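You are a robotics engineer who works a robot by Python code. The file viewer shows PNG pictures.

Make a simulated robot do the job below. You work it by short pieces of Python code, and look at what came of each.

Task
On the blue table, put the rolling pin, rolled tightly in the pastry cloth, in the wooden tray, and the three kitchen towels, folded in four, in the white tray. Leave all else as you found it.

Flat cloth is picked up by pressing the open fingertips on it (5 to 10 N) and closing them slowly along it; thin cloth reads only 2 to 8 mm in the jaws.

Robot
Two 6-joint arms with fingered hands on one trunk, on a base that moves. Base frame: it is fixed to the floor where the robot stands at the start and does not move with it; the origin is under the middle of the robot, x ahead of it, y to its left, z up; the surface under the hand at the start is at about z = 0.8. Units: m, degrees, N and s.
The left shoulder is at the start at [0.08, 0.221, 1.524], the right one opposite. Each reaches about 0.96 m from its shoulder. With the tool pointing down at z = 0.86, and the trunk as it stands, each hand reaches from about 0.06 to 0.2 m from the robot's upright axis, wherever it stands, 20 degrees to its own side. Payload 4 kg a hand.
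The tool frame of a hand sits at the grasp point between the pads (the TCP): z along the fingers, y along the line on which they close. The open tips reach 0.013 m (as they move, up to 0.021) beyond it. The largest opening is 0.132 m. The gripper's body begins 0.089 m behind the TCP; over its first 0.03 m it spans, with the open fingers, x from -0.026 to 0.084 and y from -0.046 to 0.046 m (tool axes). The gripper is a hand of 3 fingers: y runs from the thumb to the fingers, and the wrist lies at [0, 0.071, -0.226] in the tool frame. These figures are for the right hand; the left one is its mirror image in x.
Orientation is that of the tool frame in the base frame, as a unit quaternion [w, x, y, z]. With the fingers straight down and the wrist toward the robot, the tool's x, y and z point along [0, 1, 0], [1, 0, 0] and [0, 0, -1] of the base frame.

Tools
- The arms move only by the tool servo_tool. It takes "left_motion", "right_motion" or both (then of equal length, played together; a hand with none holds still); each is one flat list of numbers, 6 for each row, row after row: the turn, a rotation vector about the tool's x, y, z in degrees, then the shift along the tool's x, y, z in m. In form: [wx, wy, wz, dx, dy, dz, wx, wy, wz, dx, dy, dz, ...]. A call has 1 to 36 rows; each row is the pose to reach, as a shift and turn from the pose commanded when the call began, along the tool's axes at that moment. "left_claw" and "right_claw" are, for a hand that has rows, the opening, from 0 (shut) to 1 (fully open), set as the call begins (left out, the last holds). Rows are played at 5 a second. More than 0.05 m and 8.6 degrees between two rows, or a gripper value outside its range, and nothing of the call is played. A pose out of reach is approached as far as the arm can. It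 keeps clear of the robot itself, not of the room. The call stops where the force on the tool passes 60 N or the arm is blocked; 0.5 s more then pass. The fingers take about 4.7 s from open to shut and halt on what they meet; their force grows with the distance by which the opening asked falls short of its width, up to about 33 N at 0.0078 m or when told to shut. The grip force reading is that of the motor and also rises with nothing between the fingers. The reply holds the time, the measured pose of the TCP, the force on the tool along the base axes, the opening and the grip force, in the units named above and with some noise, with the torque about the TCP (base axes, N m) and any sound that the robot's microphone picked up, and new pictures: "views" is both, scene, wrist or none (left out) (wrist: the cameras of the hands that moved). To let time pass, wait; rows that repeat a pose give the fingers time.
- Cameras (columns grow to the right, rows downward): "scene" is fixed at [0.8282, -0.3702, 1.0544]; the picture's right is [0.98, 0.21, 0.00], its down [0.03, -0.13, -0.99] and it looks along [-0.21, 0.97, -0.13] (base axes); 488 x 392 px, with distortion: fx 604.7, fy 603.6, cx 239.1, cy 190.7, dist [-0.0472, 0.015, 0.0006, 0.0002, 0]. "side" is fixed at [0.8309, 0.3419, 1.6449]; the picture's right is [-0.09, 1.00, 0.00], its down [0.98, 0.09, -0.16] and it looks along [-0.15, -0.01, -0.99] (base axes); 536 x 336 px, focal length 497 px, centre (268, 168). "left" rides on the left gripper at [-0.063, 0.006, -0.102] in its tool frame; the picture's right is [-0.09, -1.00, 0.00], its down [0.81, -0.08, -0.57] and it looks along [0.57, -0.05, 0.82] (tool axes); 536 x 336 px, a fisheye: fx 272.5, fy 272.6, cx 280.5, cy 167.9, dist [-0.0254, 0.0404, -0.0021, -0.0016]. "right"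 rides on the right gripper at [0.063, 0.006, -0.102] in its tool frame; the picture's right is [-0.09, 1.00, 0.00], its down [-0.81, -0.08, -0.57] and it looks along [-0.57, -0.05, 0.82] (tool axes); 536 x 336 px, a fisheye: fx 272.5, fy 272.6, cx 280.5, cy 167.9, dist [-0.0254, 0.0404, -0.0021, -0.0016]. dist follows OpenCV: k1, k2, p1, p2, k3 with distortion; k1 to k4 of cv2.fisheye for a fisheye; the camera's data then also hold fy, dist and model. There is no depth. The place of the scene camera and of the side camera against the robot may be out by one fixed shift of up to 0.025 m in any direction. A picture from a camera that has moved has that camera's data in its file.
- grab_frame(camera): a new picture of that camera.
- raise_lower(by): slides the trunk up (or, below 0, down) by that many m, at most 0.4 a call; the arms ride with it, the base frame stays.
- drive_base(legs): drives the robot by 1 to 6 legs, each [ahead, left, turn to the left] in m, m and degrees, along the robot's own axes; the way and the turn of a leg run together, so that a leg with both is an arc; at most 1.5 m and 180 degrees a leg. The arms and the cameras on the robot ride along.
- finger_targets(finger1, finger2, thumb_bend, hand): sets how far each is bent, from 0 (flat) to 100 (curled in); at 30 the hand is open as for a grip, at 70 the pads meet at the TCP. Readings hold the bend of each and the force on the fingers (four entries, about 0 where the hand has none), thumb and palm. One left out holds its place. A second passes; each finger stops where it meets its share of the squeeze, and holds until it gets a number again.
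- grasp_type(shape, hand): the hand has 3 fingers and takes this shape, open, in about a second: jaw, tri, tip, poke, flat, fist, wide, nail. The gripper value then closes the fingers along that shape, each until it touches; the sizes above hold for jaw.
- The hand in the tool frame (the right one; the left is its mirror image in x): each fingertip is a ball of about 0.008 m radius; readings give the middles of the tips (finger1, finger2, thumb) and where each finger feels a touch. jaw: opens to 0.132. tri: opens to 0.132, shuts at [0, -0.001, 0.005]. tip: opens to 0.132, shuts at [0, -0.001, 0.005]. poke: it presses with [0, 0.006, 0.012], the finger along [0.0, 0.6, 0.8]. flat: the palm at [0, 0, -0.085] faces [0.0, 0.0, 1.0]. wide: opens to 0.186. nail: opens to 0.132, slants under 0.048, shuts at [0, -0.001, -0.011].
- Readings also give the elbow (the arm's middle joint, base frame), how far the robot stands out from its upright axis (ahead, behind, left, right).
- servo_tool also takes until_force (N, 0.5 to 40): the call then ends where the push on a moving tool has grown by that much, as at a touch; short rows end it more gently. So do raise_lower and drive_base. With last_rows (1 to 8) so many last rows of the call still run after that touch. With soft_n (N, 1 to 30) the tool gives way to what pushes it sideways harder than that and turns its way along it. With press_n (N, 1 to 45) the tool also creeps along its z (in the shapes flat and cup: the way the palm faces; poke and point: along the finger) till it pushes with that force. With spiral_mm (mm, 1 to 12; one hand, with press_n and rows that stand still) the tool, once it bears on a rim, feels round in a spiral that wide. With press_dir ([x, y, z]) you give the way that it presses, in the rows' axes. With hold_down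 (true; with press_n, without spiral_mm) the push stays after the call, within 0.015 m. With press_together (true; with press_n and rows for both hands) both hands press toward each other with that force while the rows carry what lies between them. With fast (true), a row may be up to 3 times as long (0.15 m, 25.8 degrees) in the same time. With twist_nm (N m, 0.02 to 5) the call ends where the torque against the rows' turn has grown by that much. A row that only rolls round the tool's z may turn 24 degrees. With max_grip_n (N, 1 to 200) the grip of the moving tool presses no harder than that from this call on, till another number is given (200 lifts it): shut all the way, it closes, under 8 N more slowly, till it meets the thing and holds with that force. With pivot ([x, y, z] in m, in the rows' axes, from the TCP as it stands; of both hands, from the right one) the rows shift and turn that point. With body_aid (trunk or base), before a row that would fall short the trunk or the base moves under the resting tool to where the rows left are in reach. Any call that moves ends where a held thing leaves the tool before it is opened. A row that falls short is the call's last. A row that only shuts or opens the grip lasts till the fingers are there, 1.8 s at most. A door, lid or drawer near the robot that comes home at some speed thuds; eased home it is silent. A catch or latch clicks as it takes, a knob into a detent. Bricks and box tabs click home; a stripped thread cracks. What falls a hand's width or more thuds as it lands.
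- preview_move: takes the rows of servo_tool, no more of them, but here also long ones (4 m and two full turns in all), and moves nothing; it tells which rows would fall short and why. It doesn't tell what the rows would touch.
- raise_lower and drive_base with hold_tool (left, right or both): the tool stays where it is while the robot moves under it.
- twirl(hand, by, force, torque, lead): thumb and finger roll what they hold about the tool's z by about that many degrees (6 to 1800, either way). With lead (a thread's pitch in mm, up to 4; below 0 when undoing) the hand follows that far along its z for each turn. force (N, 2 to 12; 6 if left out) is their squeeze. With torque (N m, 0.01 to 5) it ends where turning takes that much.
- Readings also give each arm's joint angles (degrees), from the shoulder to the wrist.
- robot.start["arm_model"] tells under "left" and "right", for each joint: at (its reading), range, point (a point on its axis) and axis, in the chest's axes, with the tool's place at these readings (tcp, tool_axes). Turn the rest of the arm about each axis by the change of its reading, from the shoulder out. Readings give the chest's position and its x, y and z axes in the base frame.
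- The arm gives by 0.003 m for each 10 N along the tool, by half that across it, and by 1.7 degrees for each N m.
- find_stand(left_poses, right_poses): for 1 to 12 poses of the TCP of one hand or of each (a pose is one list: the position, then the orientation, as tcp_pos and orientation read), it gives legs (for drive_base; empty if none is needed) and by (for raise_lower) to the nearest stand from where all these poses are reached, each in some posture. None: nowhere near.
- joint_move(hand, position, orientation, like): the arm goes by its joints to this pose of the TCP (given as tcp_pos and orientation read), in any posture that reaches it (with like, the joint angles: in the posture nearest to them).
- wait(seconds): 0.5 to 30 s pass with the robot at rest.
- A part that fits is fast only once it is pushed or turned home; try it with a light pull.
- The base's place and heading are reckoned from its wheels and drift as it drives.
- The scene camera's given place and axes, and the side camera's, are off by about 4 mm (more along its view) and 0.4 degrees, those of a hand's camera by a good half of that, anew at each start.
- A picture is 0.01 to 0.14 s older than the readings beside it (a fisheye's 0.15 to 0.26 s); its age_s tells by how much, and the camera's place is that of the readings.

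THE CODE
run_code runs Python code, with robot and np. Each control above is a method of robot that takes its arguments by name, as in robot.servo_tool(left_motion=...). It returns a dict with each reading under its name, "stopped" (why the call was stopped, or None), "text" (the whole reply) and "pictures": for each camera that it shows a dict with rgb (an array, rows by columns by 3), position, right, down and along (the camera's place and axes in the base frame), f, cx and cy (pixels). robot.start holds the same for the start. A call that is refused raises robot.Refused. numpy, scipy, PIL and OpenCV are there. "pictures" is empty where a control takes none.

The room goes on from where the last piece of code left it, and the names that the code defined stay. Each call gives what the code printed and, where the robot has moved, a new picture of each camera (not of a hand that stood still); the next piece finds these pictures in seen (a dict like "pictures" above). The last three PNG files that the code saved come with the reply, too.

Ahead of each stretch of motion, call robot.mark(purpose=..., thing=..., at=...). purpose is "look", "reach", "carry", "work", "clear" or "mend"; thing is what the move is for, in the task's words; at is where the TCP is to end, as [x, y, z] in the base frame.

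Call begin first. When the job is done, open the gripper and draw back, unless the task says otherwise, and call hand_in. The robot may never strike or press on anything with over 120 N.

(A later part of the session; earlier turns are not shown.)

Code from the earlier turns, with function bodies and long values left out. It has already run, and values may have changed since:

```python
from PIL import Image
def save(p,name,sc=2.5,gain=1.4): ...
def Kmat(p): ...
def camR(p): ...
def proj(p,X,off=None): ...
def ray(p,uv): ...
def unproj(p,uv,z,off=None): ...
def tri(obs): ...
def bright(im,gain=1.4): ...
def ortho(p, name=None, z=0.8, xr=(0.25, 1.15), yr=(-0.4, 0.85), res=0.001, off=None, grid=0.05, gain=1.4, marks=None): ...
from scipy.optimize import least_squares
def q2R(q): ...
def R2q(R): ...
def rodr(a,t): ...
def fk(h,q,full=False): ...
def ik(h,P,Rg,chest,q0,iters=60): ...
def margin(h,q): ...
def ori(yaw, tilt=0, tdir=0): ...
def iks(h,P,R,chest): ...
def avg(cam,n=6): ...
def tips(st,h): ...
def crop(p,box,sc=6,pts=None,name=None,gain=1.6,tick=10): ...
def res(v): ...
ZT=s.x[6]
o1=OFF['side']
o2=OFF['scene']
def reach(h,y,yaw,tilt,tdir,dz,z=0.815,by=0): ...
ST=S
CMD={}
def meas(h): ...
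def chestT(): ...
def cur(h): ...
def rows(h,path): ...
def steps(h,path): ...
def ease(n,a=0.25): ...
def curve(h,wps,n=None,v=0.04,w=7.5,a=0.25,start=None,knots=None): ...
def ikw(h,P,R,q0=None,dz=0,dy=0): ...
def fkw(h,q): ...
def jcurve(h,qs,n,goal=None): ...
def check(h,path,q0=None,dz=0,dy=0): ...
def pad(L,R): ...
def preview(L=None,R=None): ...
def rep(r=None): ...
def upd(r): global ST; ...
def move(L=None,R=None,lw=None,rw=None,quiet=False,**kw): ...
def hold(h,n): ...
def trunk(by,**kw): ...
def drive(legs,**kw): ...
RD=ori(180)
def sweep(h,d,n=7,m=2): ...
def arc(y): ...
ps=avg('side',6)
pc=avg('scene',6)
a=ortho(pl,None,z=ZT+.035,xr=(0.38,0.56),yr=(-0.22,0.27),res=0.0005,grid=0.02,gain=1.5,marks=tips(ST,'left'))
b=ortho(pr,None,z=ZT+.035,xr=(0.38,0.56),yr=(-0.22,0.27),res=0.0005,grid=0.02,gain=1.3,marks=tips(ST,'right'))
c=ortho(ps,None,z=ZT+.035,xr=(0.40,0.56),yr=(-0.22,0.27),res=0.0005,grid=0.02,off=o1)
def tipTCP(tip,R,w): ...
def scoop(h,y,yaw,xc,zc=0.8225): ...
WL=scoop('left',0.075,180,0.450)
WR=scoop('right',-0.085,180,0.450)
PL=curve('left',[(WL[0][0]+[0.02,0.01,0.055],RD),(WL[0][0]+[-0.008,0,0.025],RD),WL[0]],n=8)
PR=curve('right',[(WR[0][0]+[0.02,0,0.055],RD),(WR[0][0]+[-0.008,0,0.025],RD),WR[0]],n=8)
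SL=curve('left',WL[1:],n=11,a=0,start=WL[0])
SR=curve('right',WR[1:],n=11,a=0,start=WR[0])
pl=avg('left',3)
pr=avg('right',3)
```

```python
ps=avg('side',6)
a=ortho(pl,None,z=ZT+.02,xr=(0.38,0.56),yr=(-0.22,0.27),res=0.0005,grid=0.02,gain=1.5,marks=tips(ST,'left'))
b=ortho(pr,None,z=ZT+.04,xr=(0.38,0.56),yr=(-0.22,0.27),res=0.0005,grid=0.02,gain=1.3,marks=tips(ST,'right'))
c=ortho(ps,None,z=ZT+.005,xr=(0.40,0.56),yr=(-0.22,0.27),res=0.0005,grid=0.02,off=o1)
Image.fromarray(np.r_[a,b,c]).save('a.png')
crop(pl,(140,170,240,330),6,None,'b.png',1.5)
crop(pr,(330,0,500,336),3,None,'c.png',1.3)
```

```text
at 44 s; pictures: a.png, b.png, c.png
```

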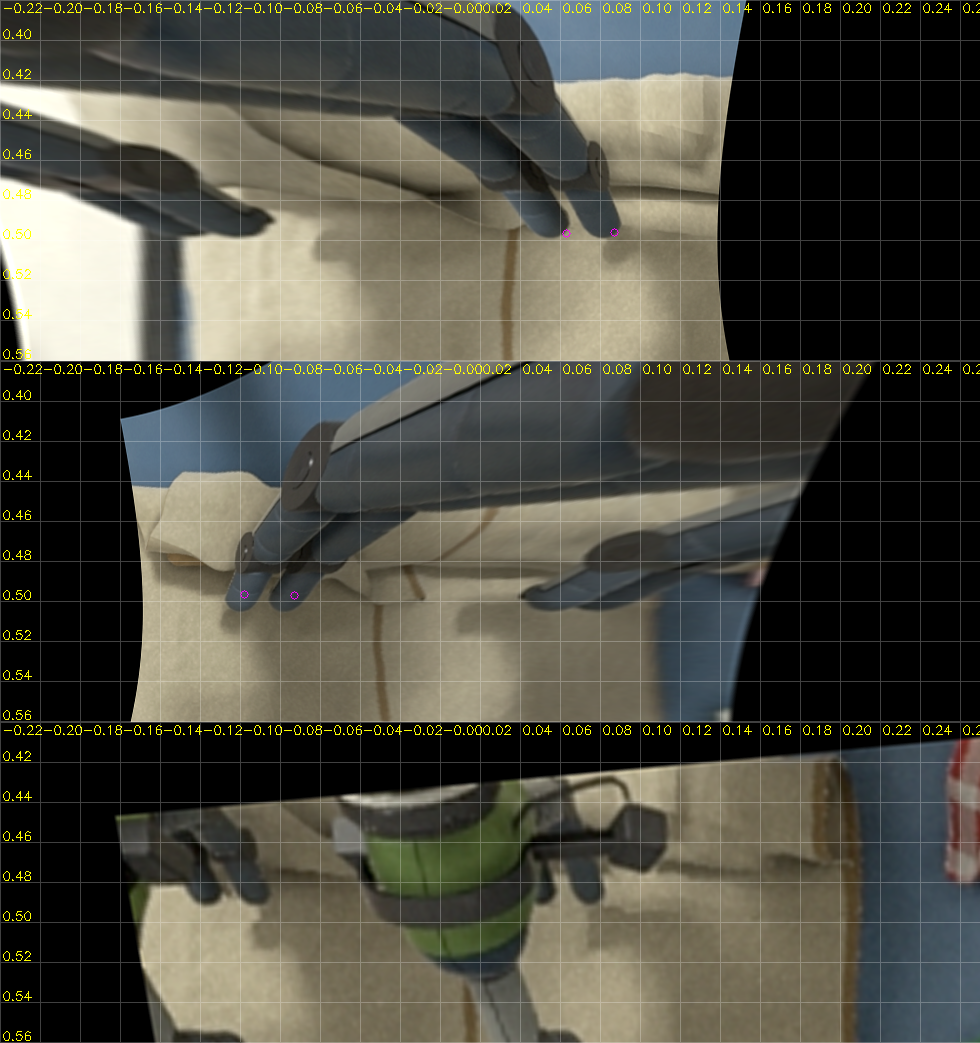

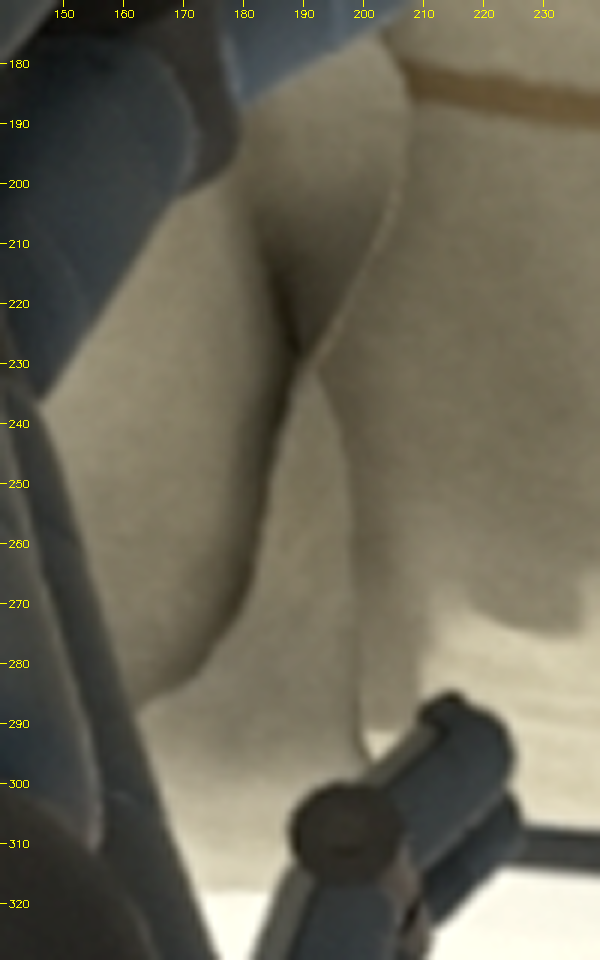

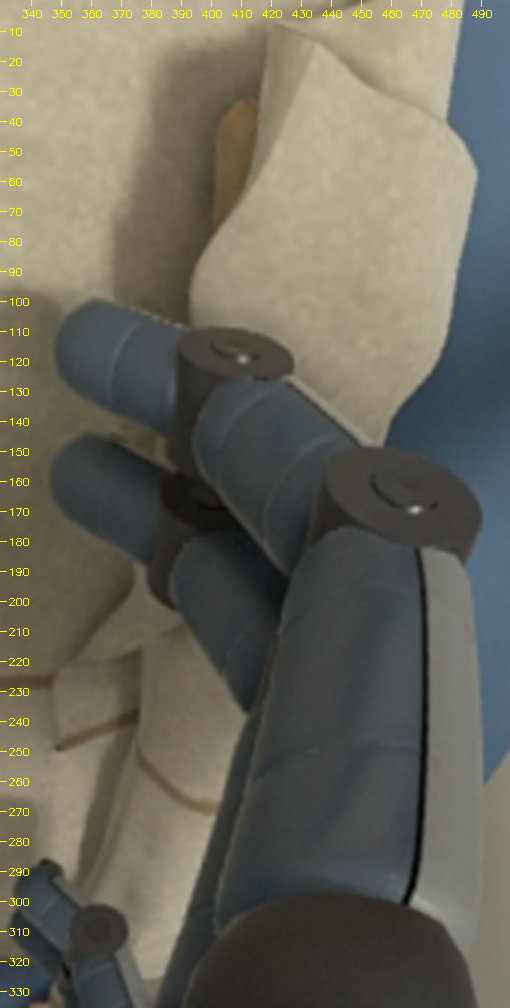

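```python
xc=0.449;zc=0.8225;W=[]
for ph,rad,y in ((-95,0.034,-0.105),(-70,0.032,-0.108),(-45,0.032,-0.112),(-20,0.033,-0.118),(5,0.034,-0.124),(30,0.034,-0.13),(55,0.037,-0.136),(80,0.044,-0.142),(97,0.056,-0.146)):
    W.append((tipTCP([xc+rad*np.sin(np.radians(ph)),y,zc+rad*np.cos(np.radians(ph))],RD,0.06),RD))
p0=cur('right')[0]
PR=curve('right',[(p0+[-0.008,0,0.03],RD),(W[0][0]+[0.025,0.005,0.058],RD),(W[0][0]+[-0.012,0,0.03],RD),W[0]],n=10)+curve('right',W[1:],n=12,a=0,start=W[0])
RL=ori(184)
PL=curve('left',[(cur('left')[0]+[-0.008,0.01,0.02],RD),(tipTCP([0.463,0.125,0.868],RL,0.06),RL)],n=8)
print(check('left',PL),check('right',PR))
robot.mark(purpose='mend',thing='pastry cloth',at=W[-1][0].tolist())
move(PL,PR)
pl=avg('left',3);pr=avg('right',3)
save(pl,'a.png',2,1.6);save(pr,'b.png',2,1.4)
```

```text
err 0.0001 margin 9 q [-15, 3, 0, 119, -12, -83, -163] err 0.0001 margin 3 q [-11, 5, 0, 107, -7, -73, -169]
t 49.2 stopped: None chest [0.003, -0.0, 1.324]
  left [0.5012, 0.1277, 0.8729] F [1.2, -1.3, -0.3] w 0.0599 grip 0.0 q [-16, 2, 0, 120, -12, -84, -163]
  right [0.5416, -0.1462, 0.8205] F [0.3, -0.2, 1.3] w 0.0597 grip 0.1 q [-11, 4, 0, 108, -7, -73, -169]
at 49 s; pictures: scene, right, left, side, a.png, b.png
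```

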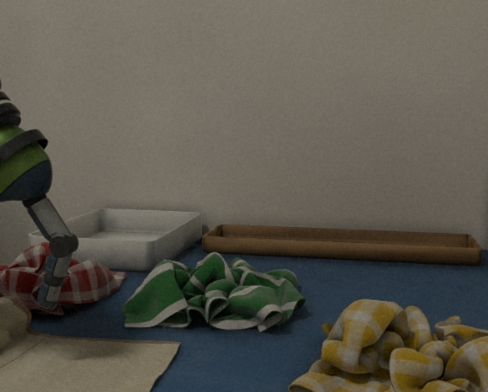

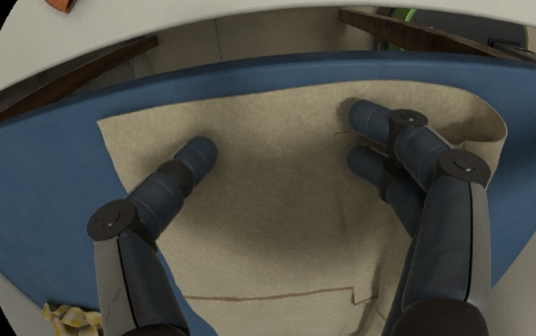

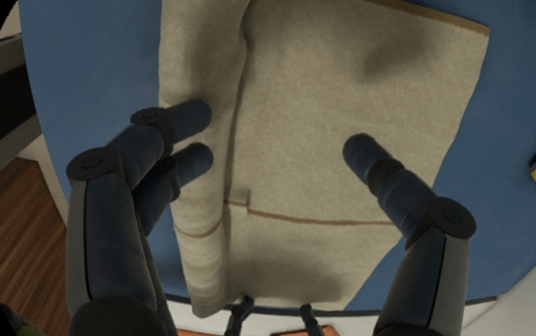

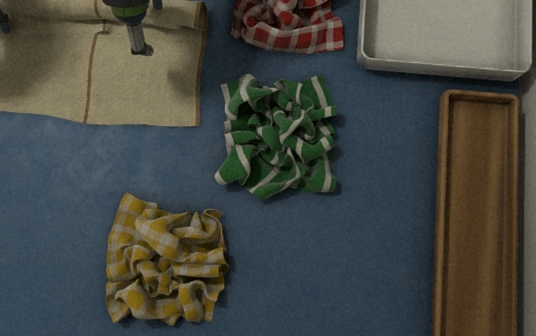

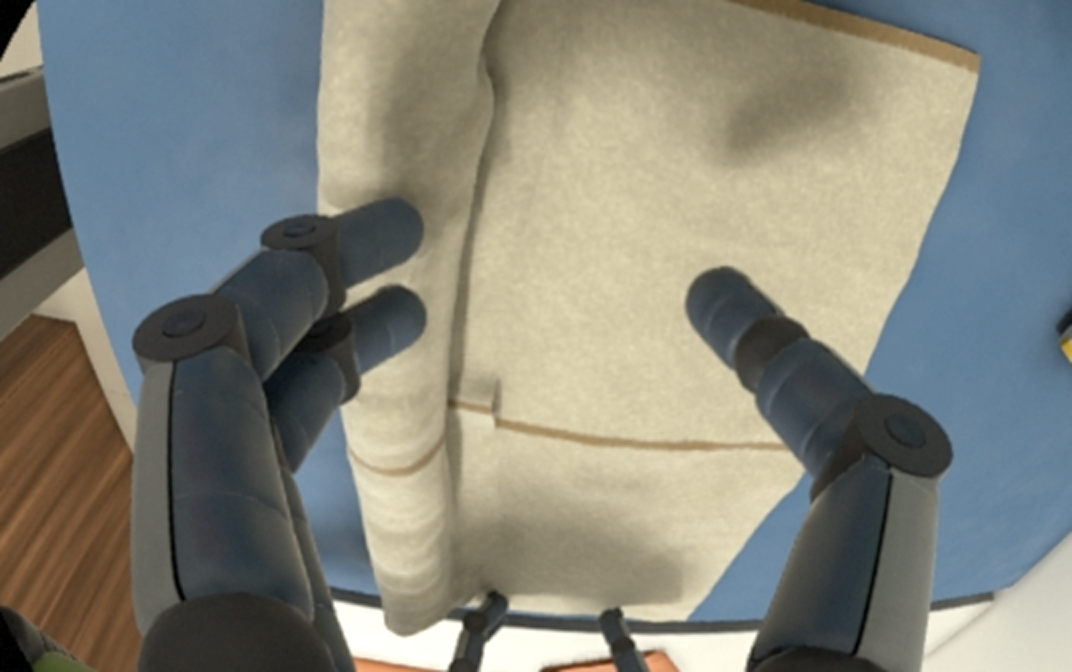

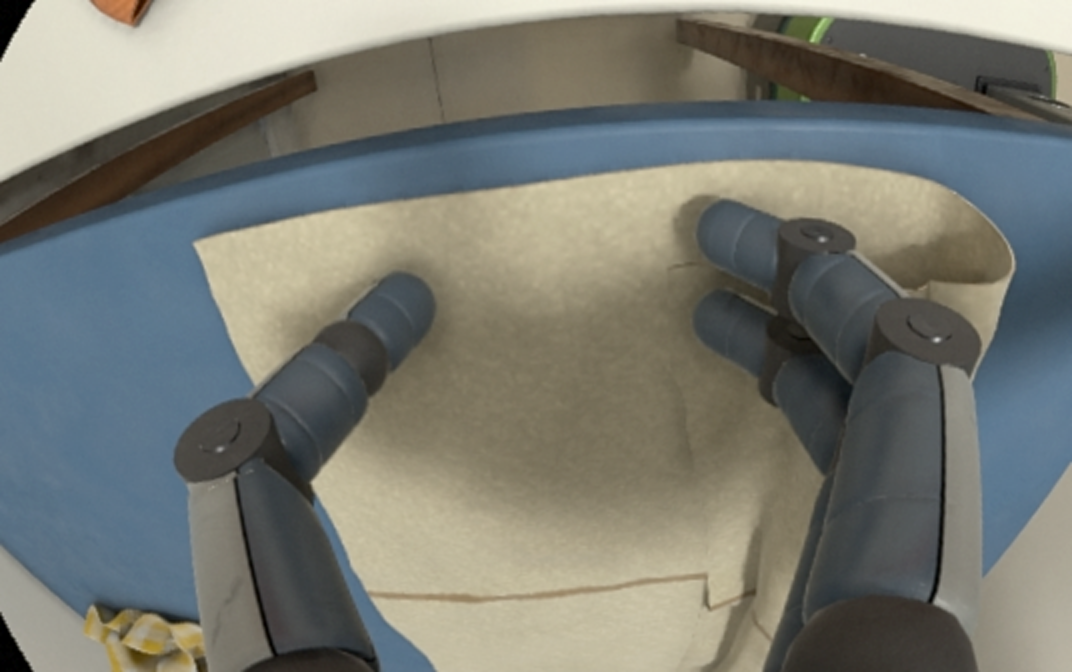

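```python
robot.mark(purpose='reach',thing='rolling pin in the pastry cloth',at=[0.50,-0.075,0.865])
p0=cur('right')[0]
PR=curve('right',[(p0+[-0.004,0.01,0.03],RD),(tipTCP([0.463,-0.075,0.866],RD,0.06),RD)],n=6)
move(None,PR)
pl=avg('left',3);pr=avg('right',3);ps=avg('side',4)
def rollx(p,uv,R,zc,side,off=None):
    # side=-1: the pixel is on the roll's near silhouette
    d=ray(p,uv); o=np.array(p['position'])+(off if off is not None else 0); t=(zc-o[2])/d[:,2]
    X=o+d*t[:,None]; sec=np.hypot(d[:,0],d[:,2])/np.abs(d[:,2]); return np.c_[X[:,0]-side*R*sec,X[:,1]]
print(rollx(pl,[(160,30),(159,70),(176,225),(182,260),(191,305)],0.0215,0.8225,-1).round(4))
a=ortho(pl,None,z=ZT,xr=(0.38,0.56),yr=(-0.22,0.27),res=0.0005,grid=0.02,gain=1.5,marks=tips(ST,'left'))
b=ortho(pr,None,z=ZT,xr=(0.38,0.56),yr=(-0.22,0.27),res=0.0005,grid=0.02,gain=1.3,marks=tips(ST,'right'))
Image.fromarray(np.r_[a,b]).save('a.png');crop(pr,(250,0,470,336),3,None,'c.png',1.3)
```

```text
t 50.9 stopped: None chest [0.002, 0.0, 1.324]
  left [0.5013, 0.1279, 0.8728] F [1.6, -0.9, -0.1] w 0.0599 grip 0.1 q [-16, 2, 0, 120, -12, -84, -164]
  right [0.5009, -0.0749, 0.8709] F [0.8, -0.5, 0.5] w 0.0597 grip 0.0 q [-23, 4, 0, 117, -15, -84, -160]
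[[ 0.4485  0.1694]
 [ 0.4482  0.1448]
 [ 0.4512  0.0111]
 [ 0.4511 -0.0426]
 [ 0.45   -0.151 ]]
at 51 s; pictures: scene, right, side, a.png, c.png
```

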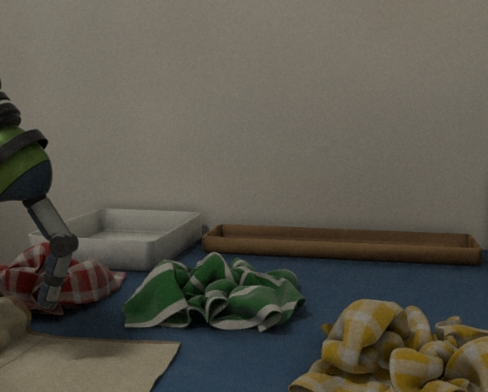

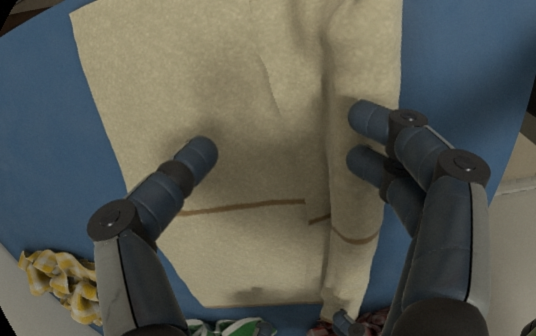

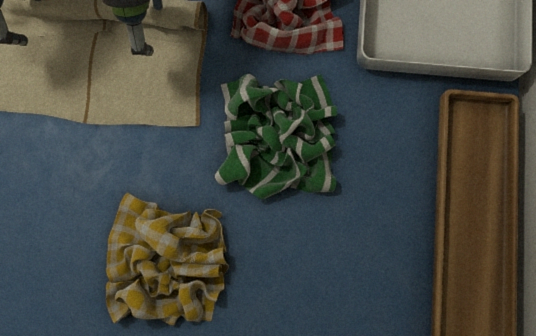

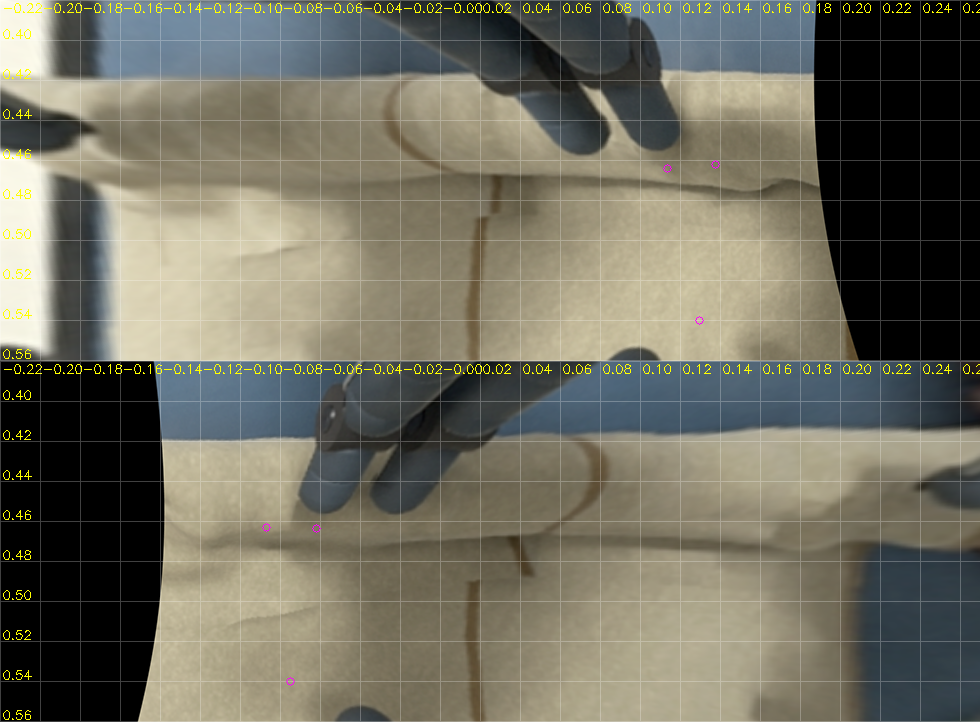

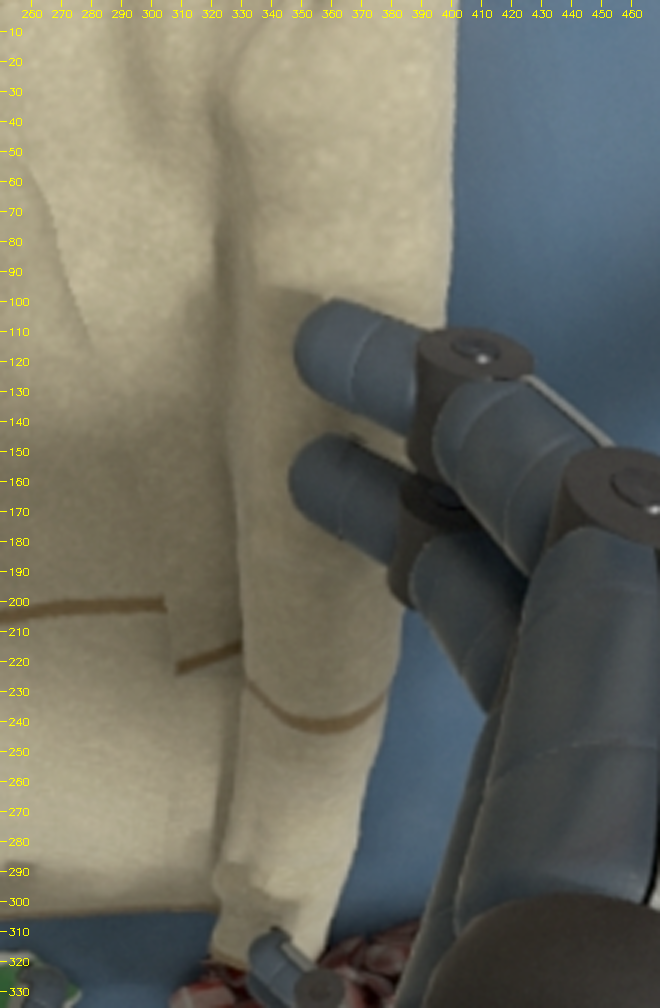

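```python
HY={'left':0.125,'right':-0.075}; HR={'left':ori(185),'right':ori(180)}
def strokepath(h,c0,ph0,ph1,n,rho=0.030,zc=0.8225):
    out=[]
    for ph in np.radians(np.linspace(ph0,ph1,n+1)):
        c=c0+rho*(ph-np.radians(ph0)); out.append((tipTCP([c+rho*np.sin(ph),HY[h],zc+rho*np.cos(ph)],HR[h],0.06),HR[h]))
    return out,c
def relpath(h,P):
    d=cur(h)[0]-P[0][0]; return [(p+d,R) for p,R in P[1:]]
robot.mark(purpose='work',thing='rolling pin in the pastry cloth',at=[0.43,0.125,0.852])
SL,c1=strokepath('left',0.450,35,-37,10);SR,_=strokepath('right',0.450,35,-37,10);print(c1)
move(curve('left',[(SL[0][0]+[0,0,.003],HR['left'])],n=3),curve('right',[(SR[0][0]+[0,0,.003],HR['right'])],n=3),quiet=True)
move(hold('left',3),hold('right',3),press_n=4)
print(SL[0][0],SR[0][0])
move(relpath('left',SL),relpath('right',SR),press_n=4)
print(SL[-1][0],SR[-1][0])
pl=avg('left',3);pr=avg('right',3)
save(pl,'a.png',2,1.6);save(pr,'b.png',2,1.4)
```

```text
0.4123008881569225
t 53.1 stopped: None chest [0.003, 0.0, 1.324]
  left [0.5055, 0.1283, 0.8504] F [1.4, -0.9, 0.0] w 0.0599 grip 0.0 q [-16, 1, 0, 117, -14, -80, -161]
  right [0.505, -0.0752, 0.8527] F [0.0, -0.4, 0.7] w 0.0597 grip 0.0 q [-22, 4, 0, 114, -14, -80, -160]
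[0.50506269 0.12831192 0.85207456] [ 0.50520729 -0.075       0.85207456]
t 55.8 stopped: None chest [0.002, 0.0, 1.324]
  left [0.4322, 0.1286, 0.8408] F [1.1, -0.9, -0.1] w 0.06 grip 0.0 q [-19, -10, 0, 126, -15, -80, -158]
  right [0.432, -0.075, 0.8413] F [-0.2, -0.1, 0.4] w 0.0599 grip 0.1 q [-28, -7, 0, 124, -18, -81, -155]
[0.43210184 0.12831192 0.85145907] [ 0.43224644 -0.075       0.85145907]
at 56 s; pictures: scene, right, left, side, a.png, b.png
```

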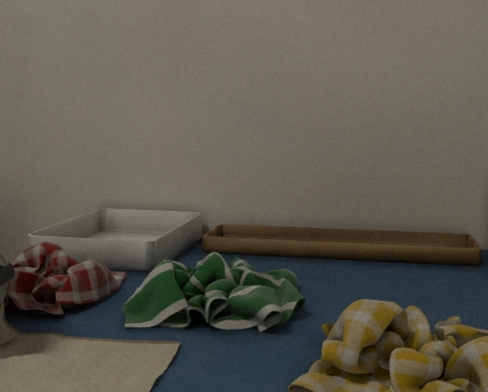

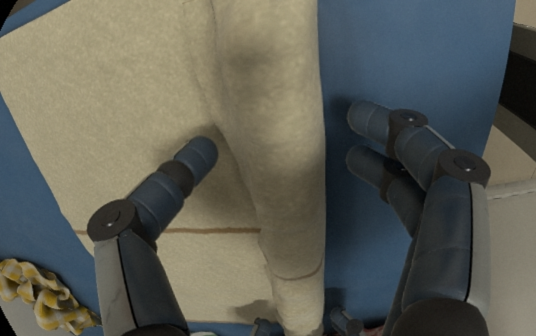

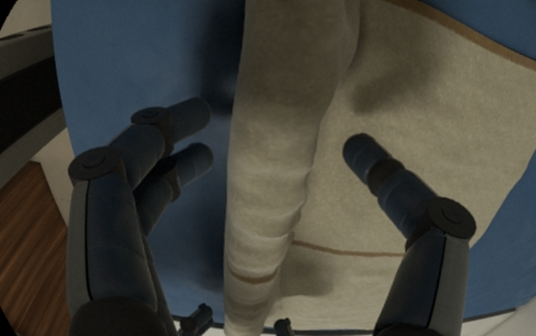

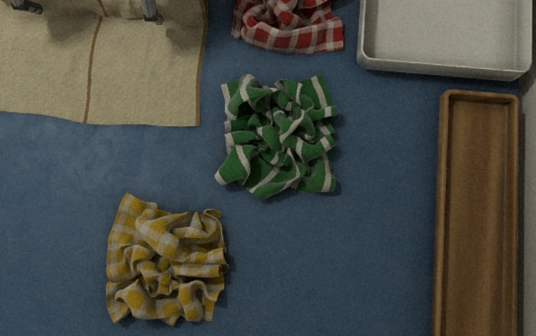

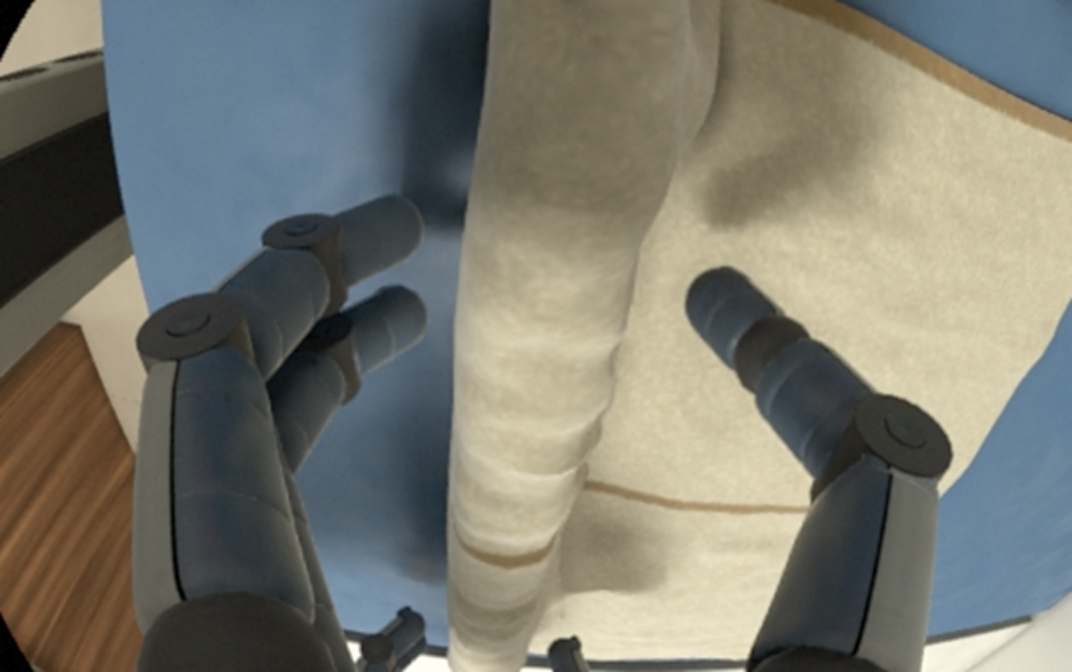

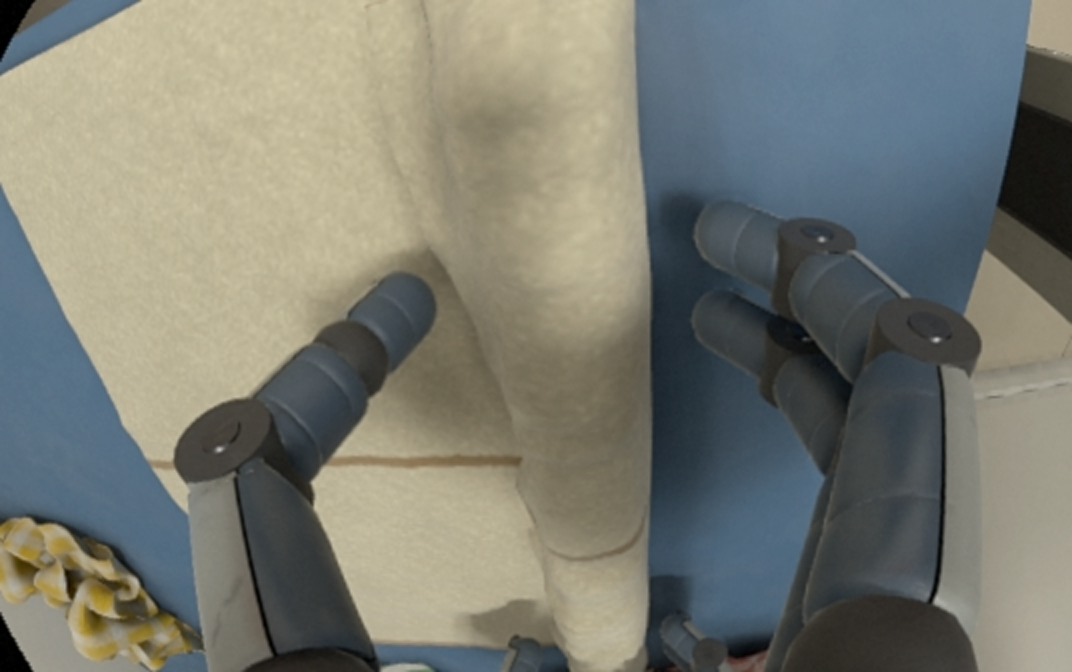

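```python
def fitroll(p,near,far,z0=0.802):
    # near, far: pixels on the two silhouettes at about the same y
    def f(v):
        return [rollx(p,[near],v[1],z0+v[1],-1)[0,0]-v[0],rollx(p,[far],v[1],z0+v[1],1)[0,0]-v[0]]
    s=least_squares(f,[0.45,0.02]).x; return s.round(4),rollx(p,[near],s[1],z0+s[1],-1)[0,1].round(3)
print(fitroll(pl,(228,170),(312,170)),fitroll(pl,(226,220),(300,220)),fitroll(pl,(225,260),(284,260)))
print(fitroll(pr,(325,210),(256,210)),fitroll(pr,(324,270),(269,270)))
print(rollx(pr,[(318,10),(321,70),(325,150)],0.0205,0.8225,-1).round(4),rollx(pl,[(245,10),(235,100)],0.0205,0.8225,-1).round(4))
a=ortho(pl,None,z=ZT,xr=(0.38,0.56),yr=(-0.22,0.27),res=0.0005,grid=0.02,gain=1.5,marks=tips(ST,'left'))
b=ortho(pr,None,z=ZT,xr=(0.38,0.56),yr=(-0.22,0.27),res=0.0005,grid=0.02,gain=1.3,marks=tips(ST,'right'))
c=ortho(avg('side'),None,z=ZT+.002,xr=(0.40,0.56),yr=(-0.22,0.27),res=0.0005,grid=0.02,off=o1)
Image.fromarray(np.r_[a,b,c]).save('a.png')
```

```text
(array([0.4298, 0.0219]), np.float64(0.103)) (array([0.4311, 0.0224]), np.float64(0.064)) (array([0.4305, 0.0214]), np.float64(0.018))
(array([0.4311, 0.0209]), np.float64(-0.02)) (array([0.4309, 0.0213]), np.float64(0.048))
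[[ 0.4316 -0.1338]
 [ 0.4318 -0.1062]
 [ 0.4309 -0.0632]] [[0.4277 0.1858]
 [0.4285 0.1434]]
at 56 s; pictures: a.png
```

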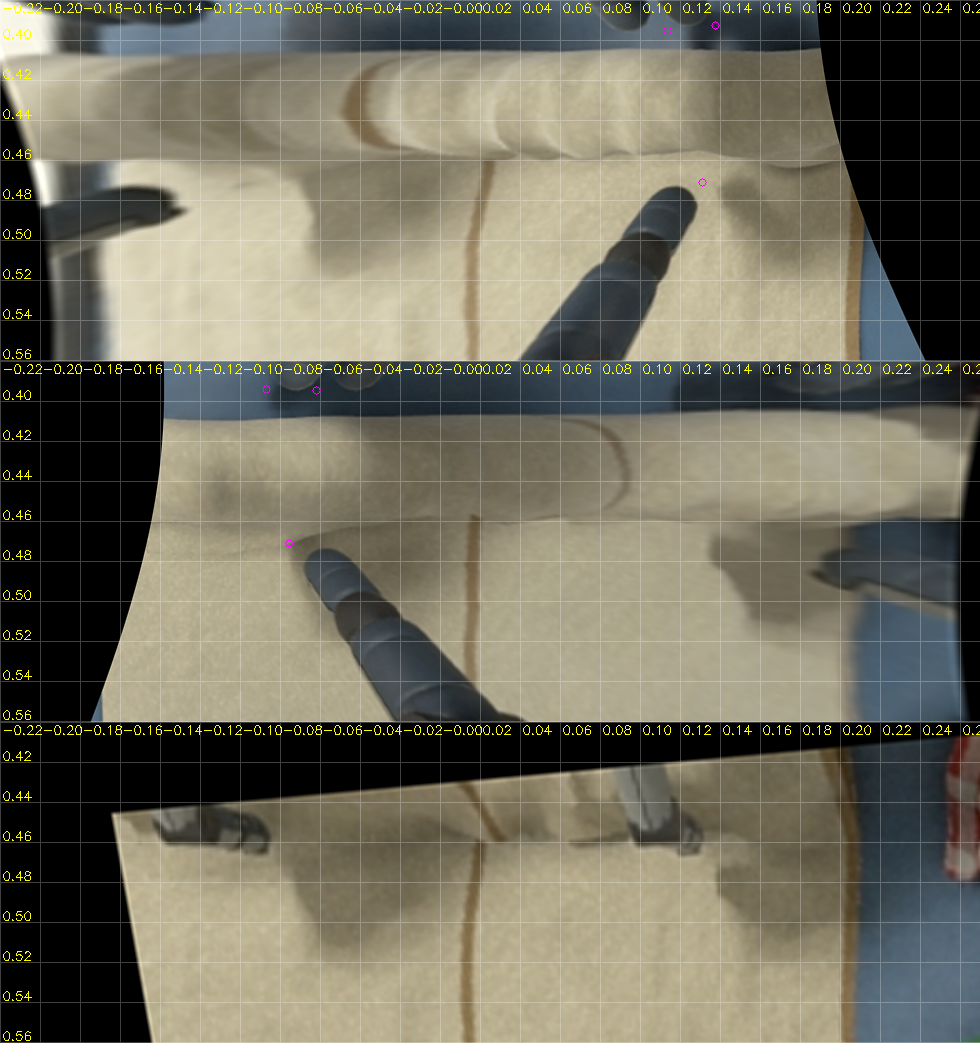

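```python
def stroke(cL,cR,ph0,ph1,rho,zc,n,lift=0.012,N=5,napp=6):
    SL,c1=strokepath('left',cL,ph0,ph1,n,rho,zc);SR,_=strokepath('right',cR,ph0,ph1,n,rho,zc)
    P={}
    for h,Sx in (('left',SL),('right',SR)):
        p0=cur(h)[0]; top=zc+rho+0.005+lift; e=Sx[0][0]
        if p0[0]>e[0]+0.01: W=[([p0[0]+0.002,e[1],top-0.002],HR[h]),([0.5*(p0[0]+e[0]),e[1],top+0.002],HR[h]),([e[0],e[1],top-0.004],HR[h])]
        else: W=[([0.5*(p0[0]+e[0])-0.004,e[1],e[2]+0.005],HR[h]),([e[0]-0.001,e[1],e[2]+0.005],HR[h])]
        P[h]=curve(h,W+[(e-[0,0,0.001],HR[h])],n=napp)
    r=move(P['left'],P['right'],quiet=True); print('touch',r['left_contact_force'],r['right_contact_force'],r['left_tcp_pos'],r['right_tcp_pos'],SL[0][0].round(4))
    r=move(hold('left',2)+relpath('left',SL),hold('right',2)+relpath('right',SR),press_n=N)
    print('want',SL[-1][0].round(4),'c',round(c1,4)); return c1
def lookroll(xr=(0.38,0.72)):
    global pl,pr,ps
    pl=avg('left',2);pr=avg('right',2);ps=avg('side',3)
    a=ortho(pl,None,z=ZT+.021,xr=xr,yr=(-0.22,0.27),res=0.0005,grid=0.02,gain=1.5,marks=tips(ST,'left'))
    b=ortho(pr,None,z=ZT+.021,xr=xr,yr=(-0.22,0.27),res=0.0005,grid=0.02,gain=1.3,marks=tips(ST,'right'))
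    c=ortho(ps,None,z=ZT+.021,xr=xr,yr=(-0.22,0.27),res=0.0005,grid=0.02,off=o1)
    Image.fromarray(np.r_[a,b,c]).save('a.png')
robot.mark(purpose='work',thing='rolling pin in the pastry cloth',at=[0.52,0.125,0.85])
c=stroke(0.429,0.431,-30,38,0.029,0.8215,10,napp=5)
lookroll((0.40,0.56))
```

```text
touch [1.1, -1.3, 0.3] [0.0, -0.6, 0.4] [0.4516, 0.1283, 0.8509] [0.4545, -0.0746, 0.8502] [0.4524 0.1283 0.8516]
t 60.4 stopped: None chest [0.002, 0.0, 1.324]
  left [0.5183, 0.1292, 0.8477] F [1.4, -1.0, 0.8] w 0.0585 grip 0.0 q [-15, 3, 0, 114, -13, -79, -162]
  right [0.5218, -0.0742, 0.8517] F [0.9, 0.3, 8.5] w 0.058 grip 0.0 q [-22, 6, 0, 111, -14, -80, -161]
want [0.5191 0.1283 0.8494] c 0.4634
at 63 s; pictures: scene, right, left, side, a.png
```

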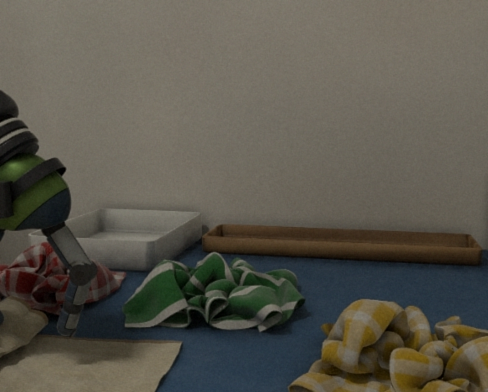

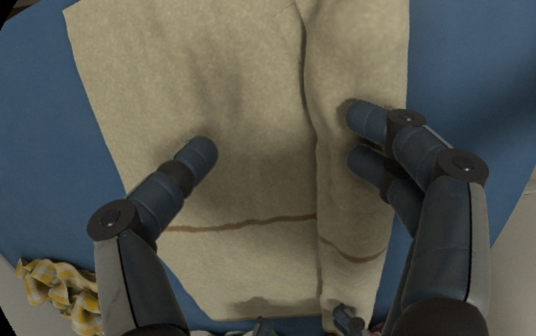

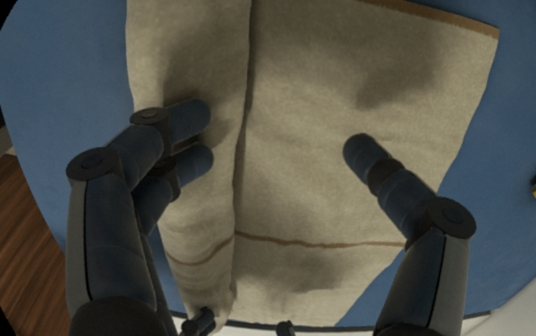

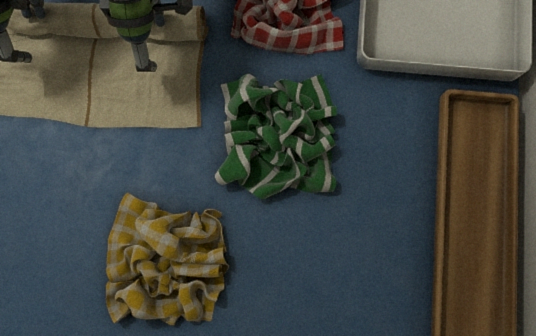

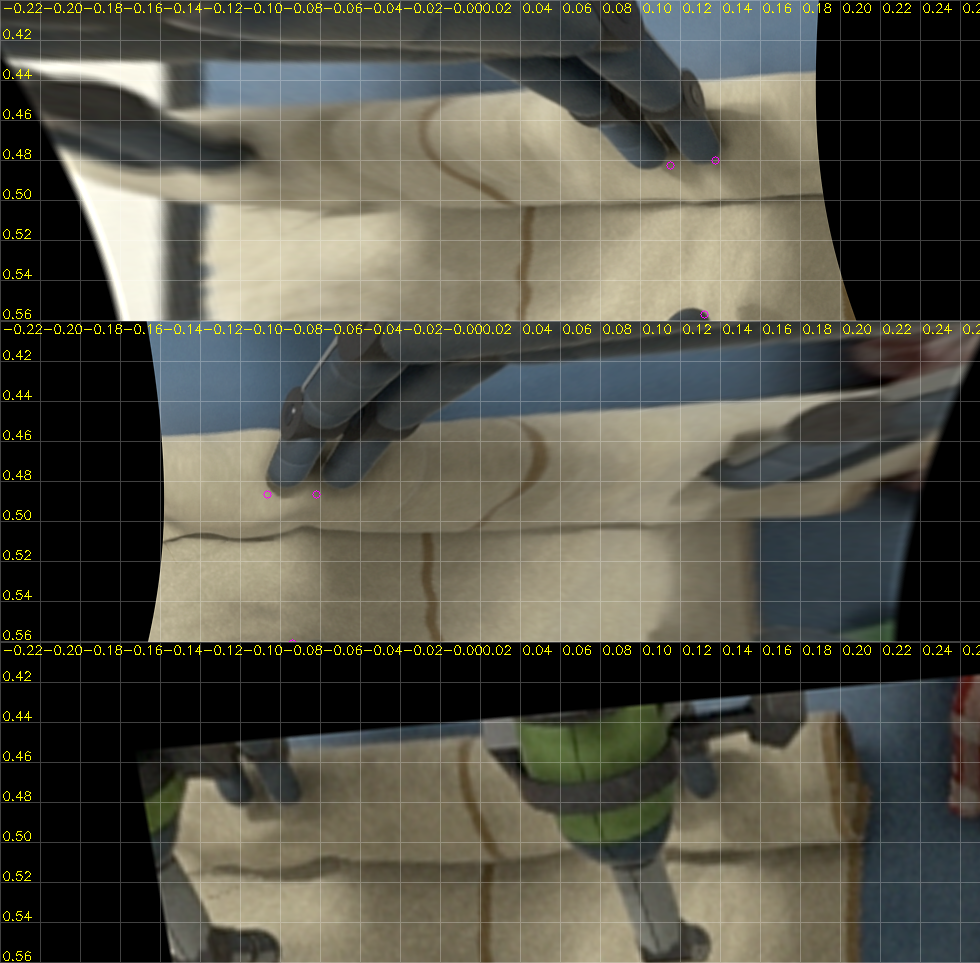

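```python
robot.mark(purpose='mend',thing='pastry cloth',at=[0.4215,0.115,0.8175])
CMD.clear()
P={}
for h,y,xt in (('left',0.117,0.52),('right',-0.066,0.53)):
    p0=cur(h)[0]; R=HR[h]
    P[h]=curve(h,[(p0+[-0.006,0,0.018],R),([xt-0.05,y,0.868],R),([xt-0.056,y,0.845],R),([xt-0.056,y,0.8185],R)],n=11)
move(P['left'],P['right'],lw=0.096,rw=0.096)
CMD.clear()
PL=curve('left',[([0.4215,0.117,0.8175],HR['left'])],n=12);PR=curve('right',[([0.4155,-0.066,0.8175],HR['right'])],n=12)
move(PL,PR,lw=0.06,rw=0.06)
lookroll((0.36,0.54))
```

```text
t 66.4 stopped: None chest [0.002, 0.0, 1.324]
  left [0.464, 0.1164, 0.818] F [1.3, -1.0, -0.3] w 0.0967 grip 0.1 q [-20, -6, 0, 118, -16, -76, -156]
  right [0.4733, -0.0662, 0.8142] F [-0.1, 0.1, 1.4] w 0.096 grip 0.1 q [-26, -2, 0, 114, -17, -75, -155]
t 69.2 stopped: None chest [0.002, 0.0, 1.324]
  left [0.4223, 0.1174, 0.8172] F [1.6, -0.5, 0.2] w 0.0599 grip 0.0 q [-22, -12, 0, 124, -18, -76, -154]
  right [0.4155, -0.0668, 0.8171] F [0.5, 0.1, 1.0] w 0.0599 grip 0.1 q [-30, -10, 0, 122, -20, -77, -151]
at 69 s; pictures: scene, right, left, side, a.png
```

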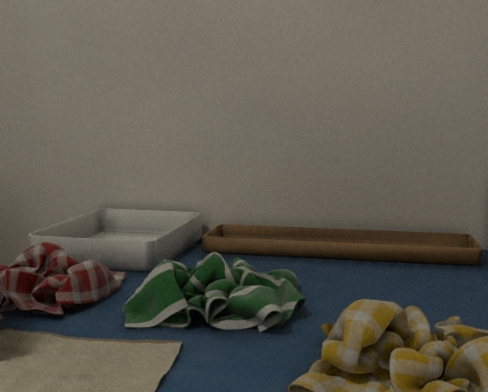

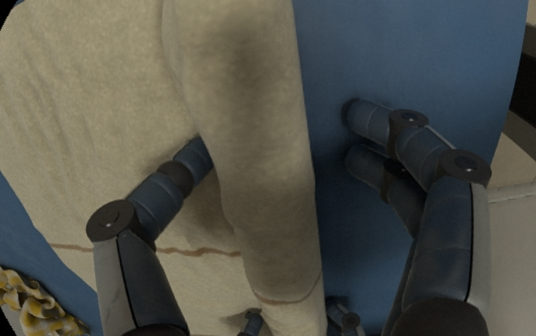

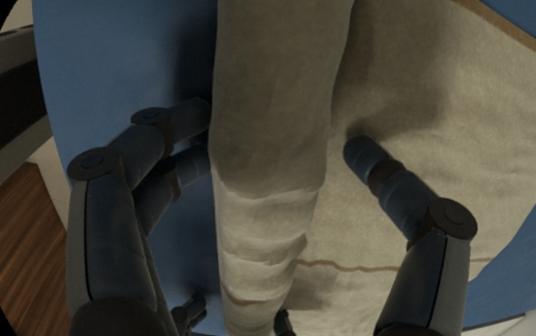

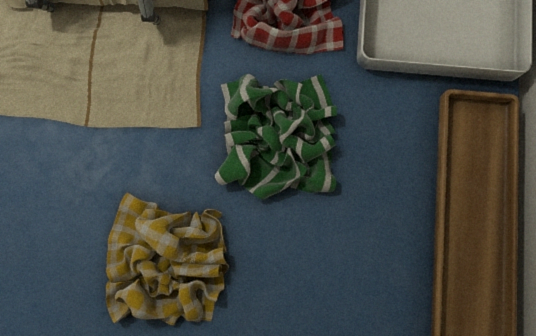

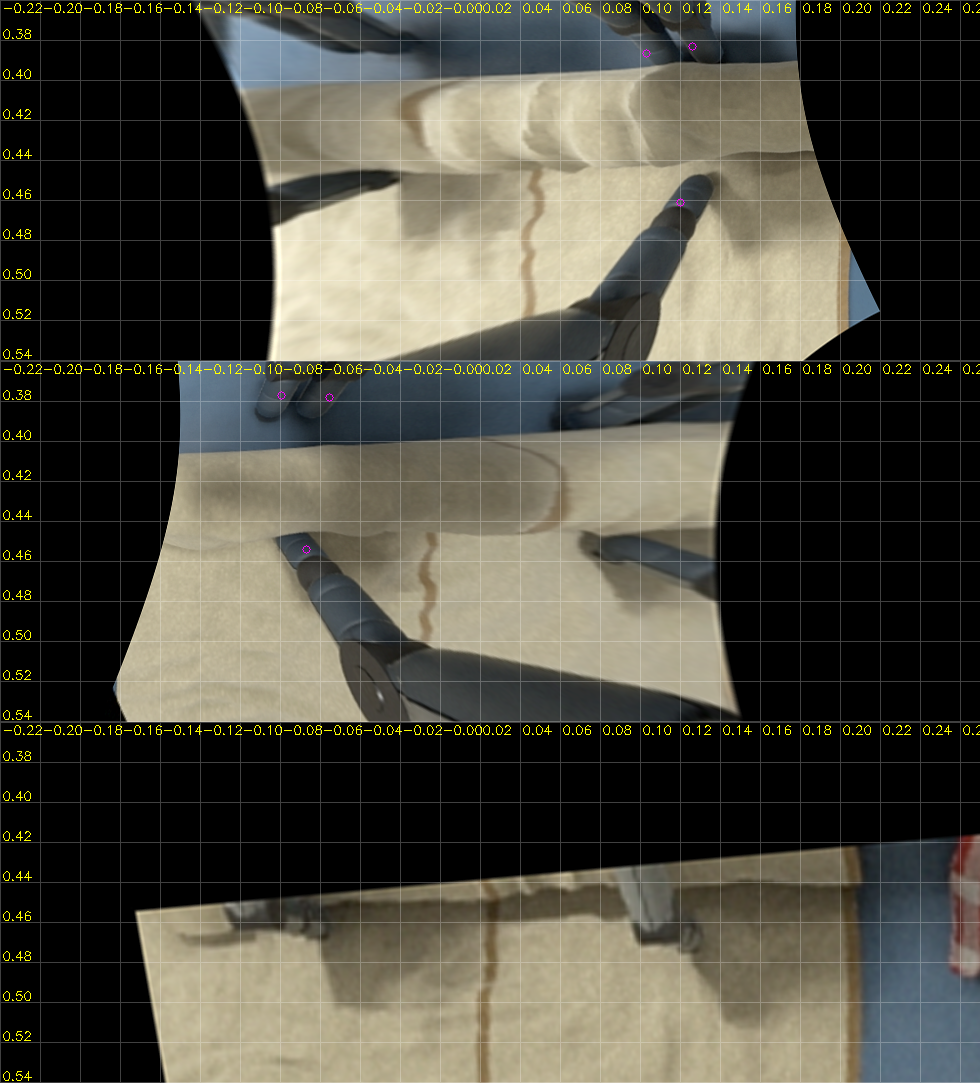

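```python
robot.mark(purpose='work',thing='rolling pin in the pastry cloth',at=[0.475,0.117,0.8175])
HR['left']=ori(183)
PL=curve('left',[([0.4155,0.117,0.8175],HR['left'])],n=4,a=0);PR=curve('right',[([0.4235,-0.066,0.8175],HR['right'])],n=4,a=0)
PL+=curve('left',[([0.472,0.117,0.8175],HR['left'])],n=12,start=PL[-1]);PR+=curve('right',[([0.473,-0.066,0.8175],HR['right'])],n=12,start=PR[-1])
r=move(PL,PR,lw=0.043,rw=0.043)
print(r['left_finger forces'],r['right_finger forces'])
lookroll((0.40,0.70))
```

```text
t 72.9 stopped: None chest [0.002, 0.0, 1.324]
  left [0.472, 0.117, 0.8175] F [0.5, -0.9, -0.3] w 0.0426 grip 0.0 q [-19, -5, 0, 117, -14, -75, -160]
  right [0.4726, -0.0664, 0.8177] F [0.1, -0.6, 0.9] w 0.0435 grip 0.2 q [-26, -2, 0, 114, -17, -76, -155]
[0.0, 0.0, 0.0, 0.1, 0.0, 0.1] [0.0, 0.1, 0.1, 0.0, 0.0, 0.1]
at 73 s; pictures: scene, right, left, side, a.png
```

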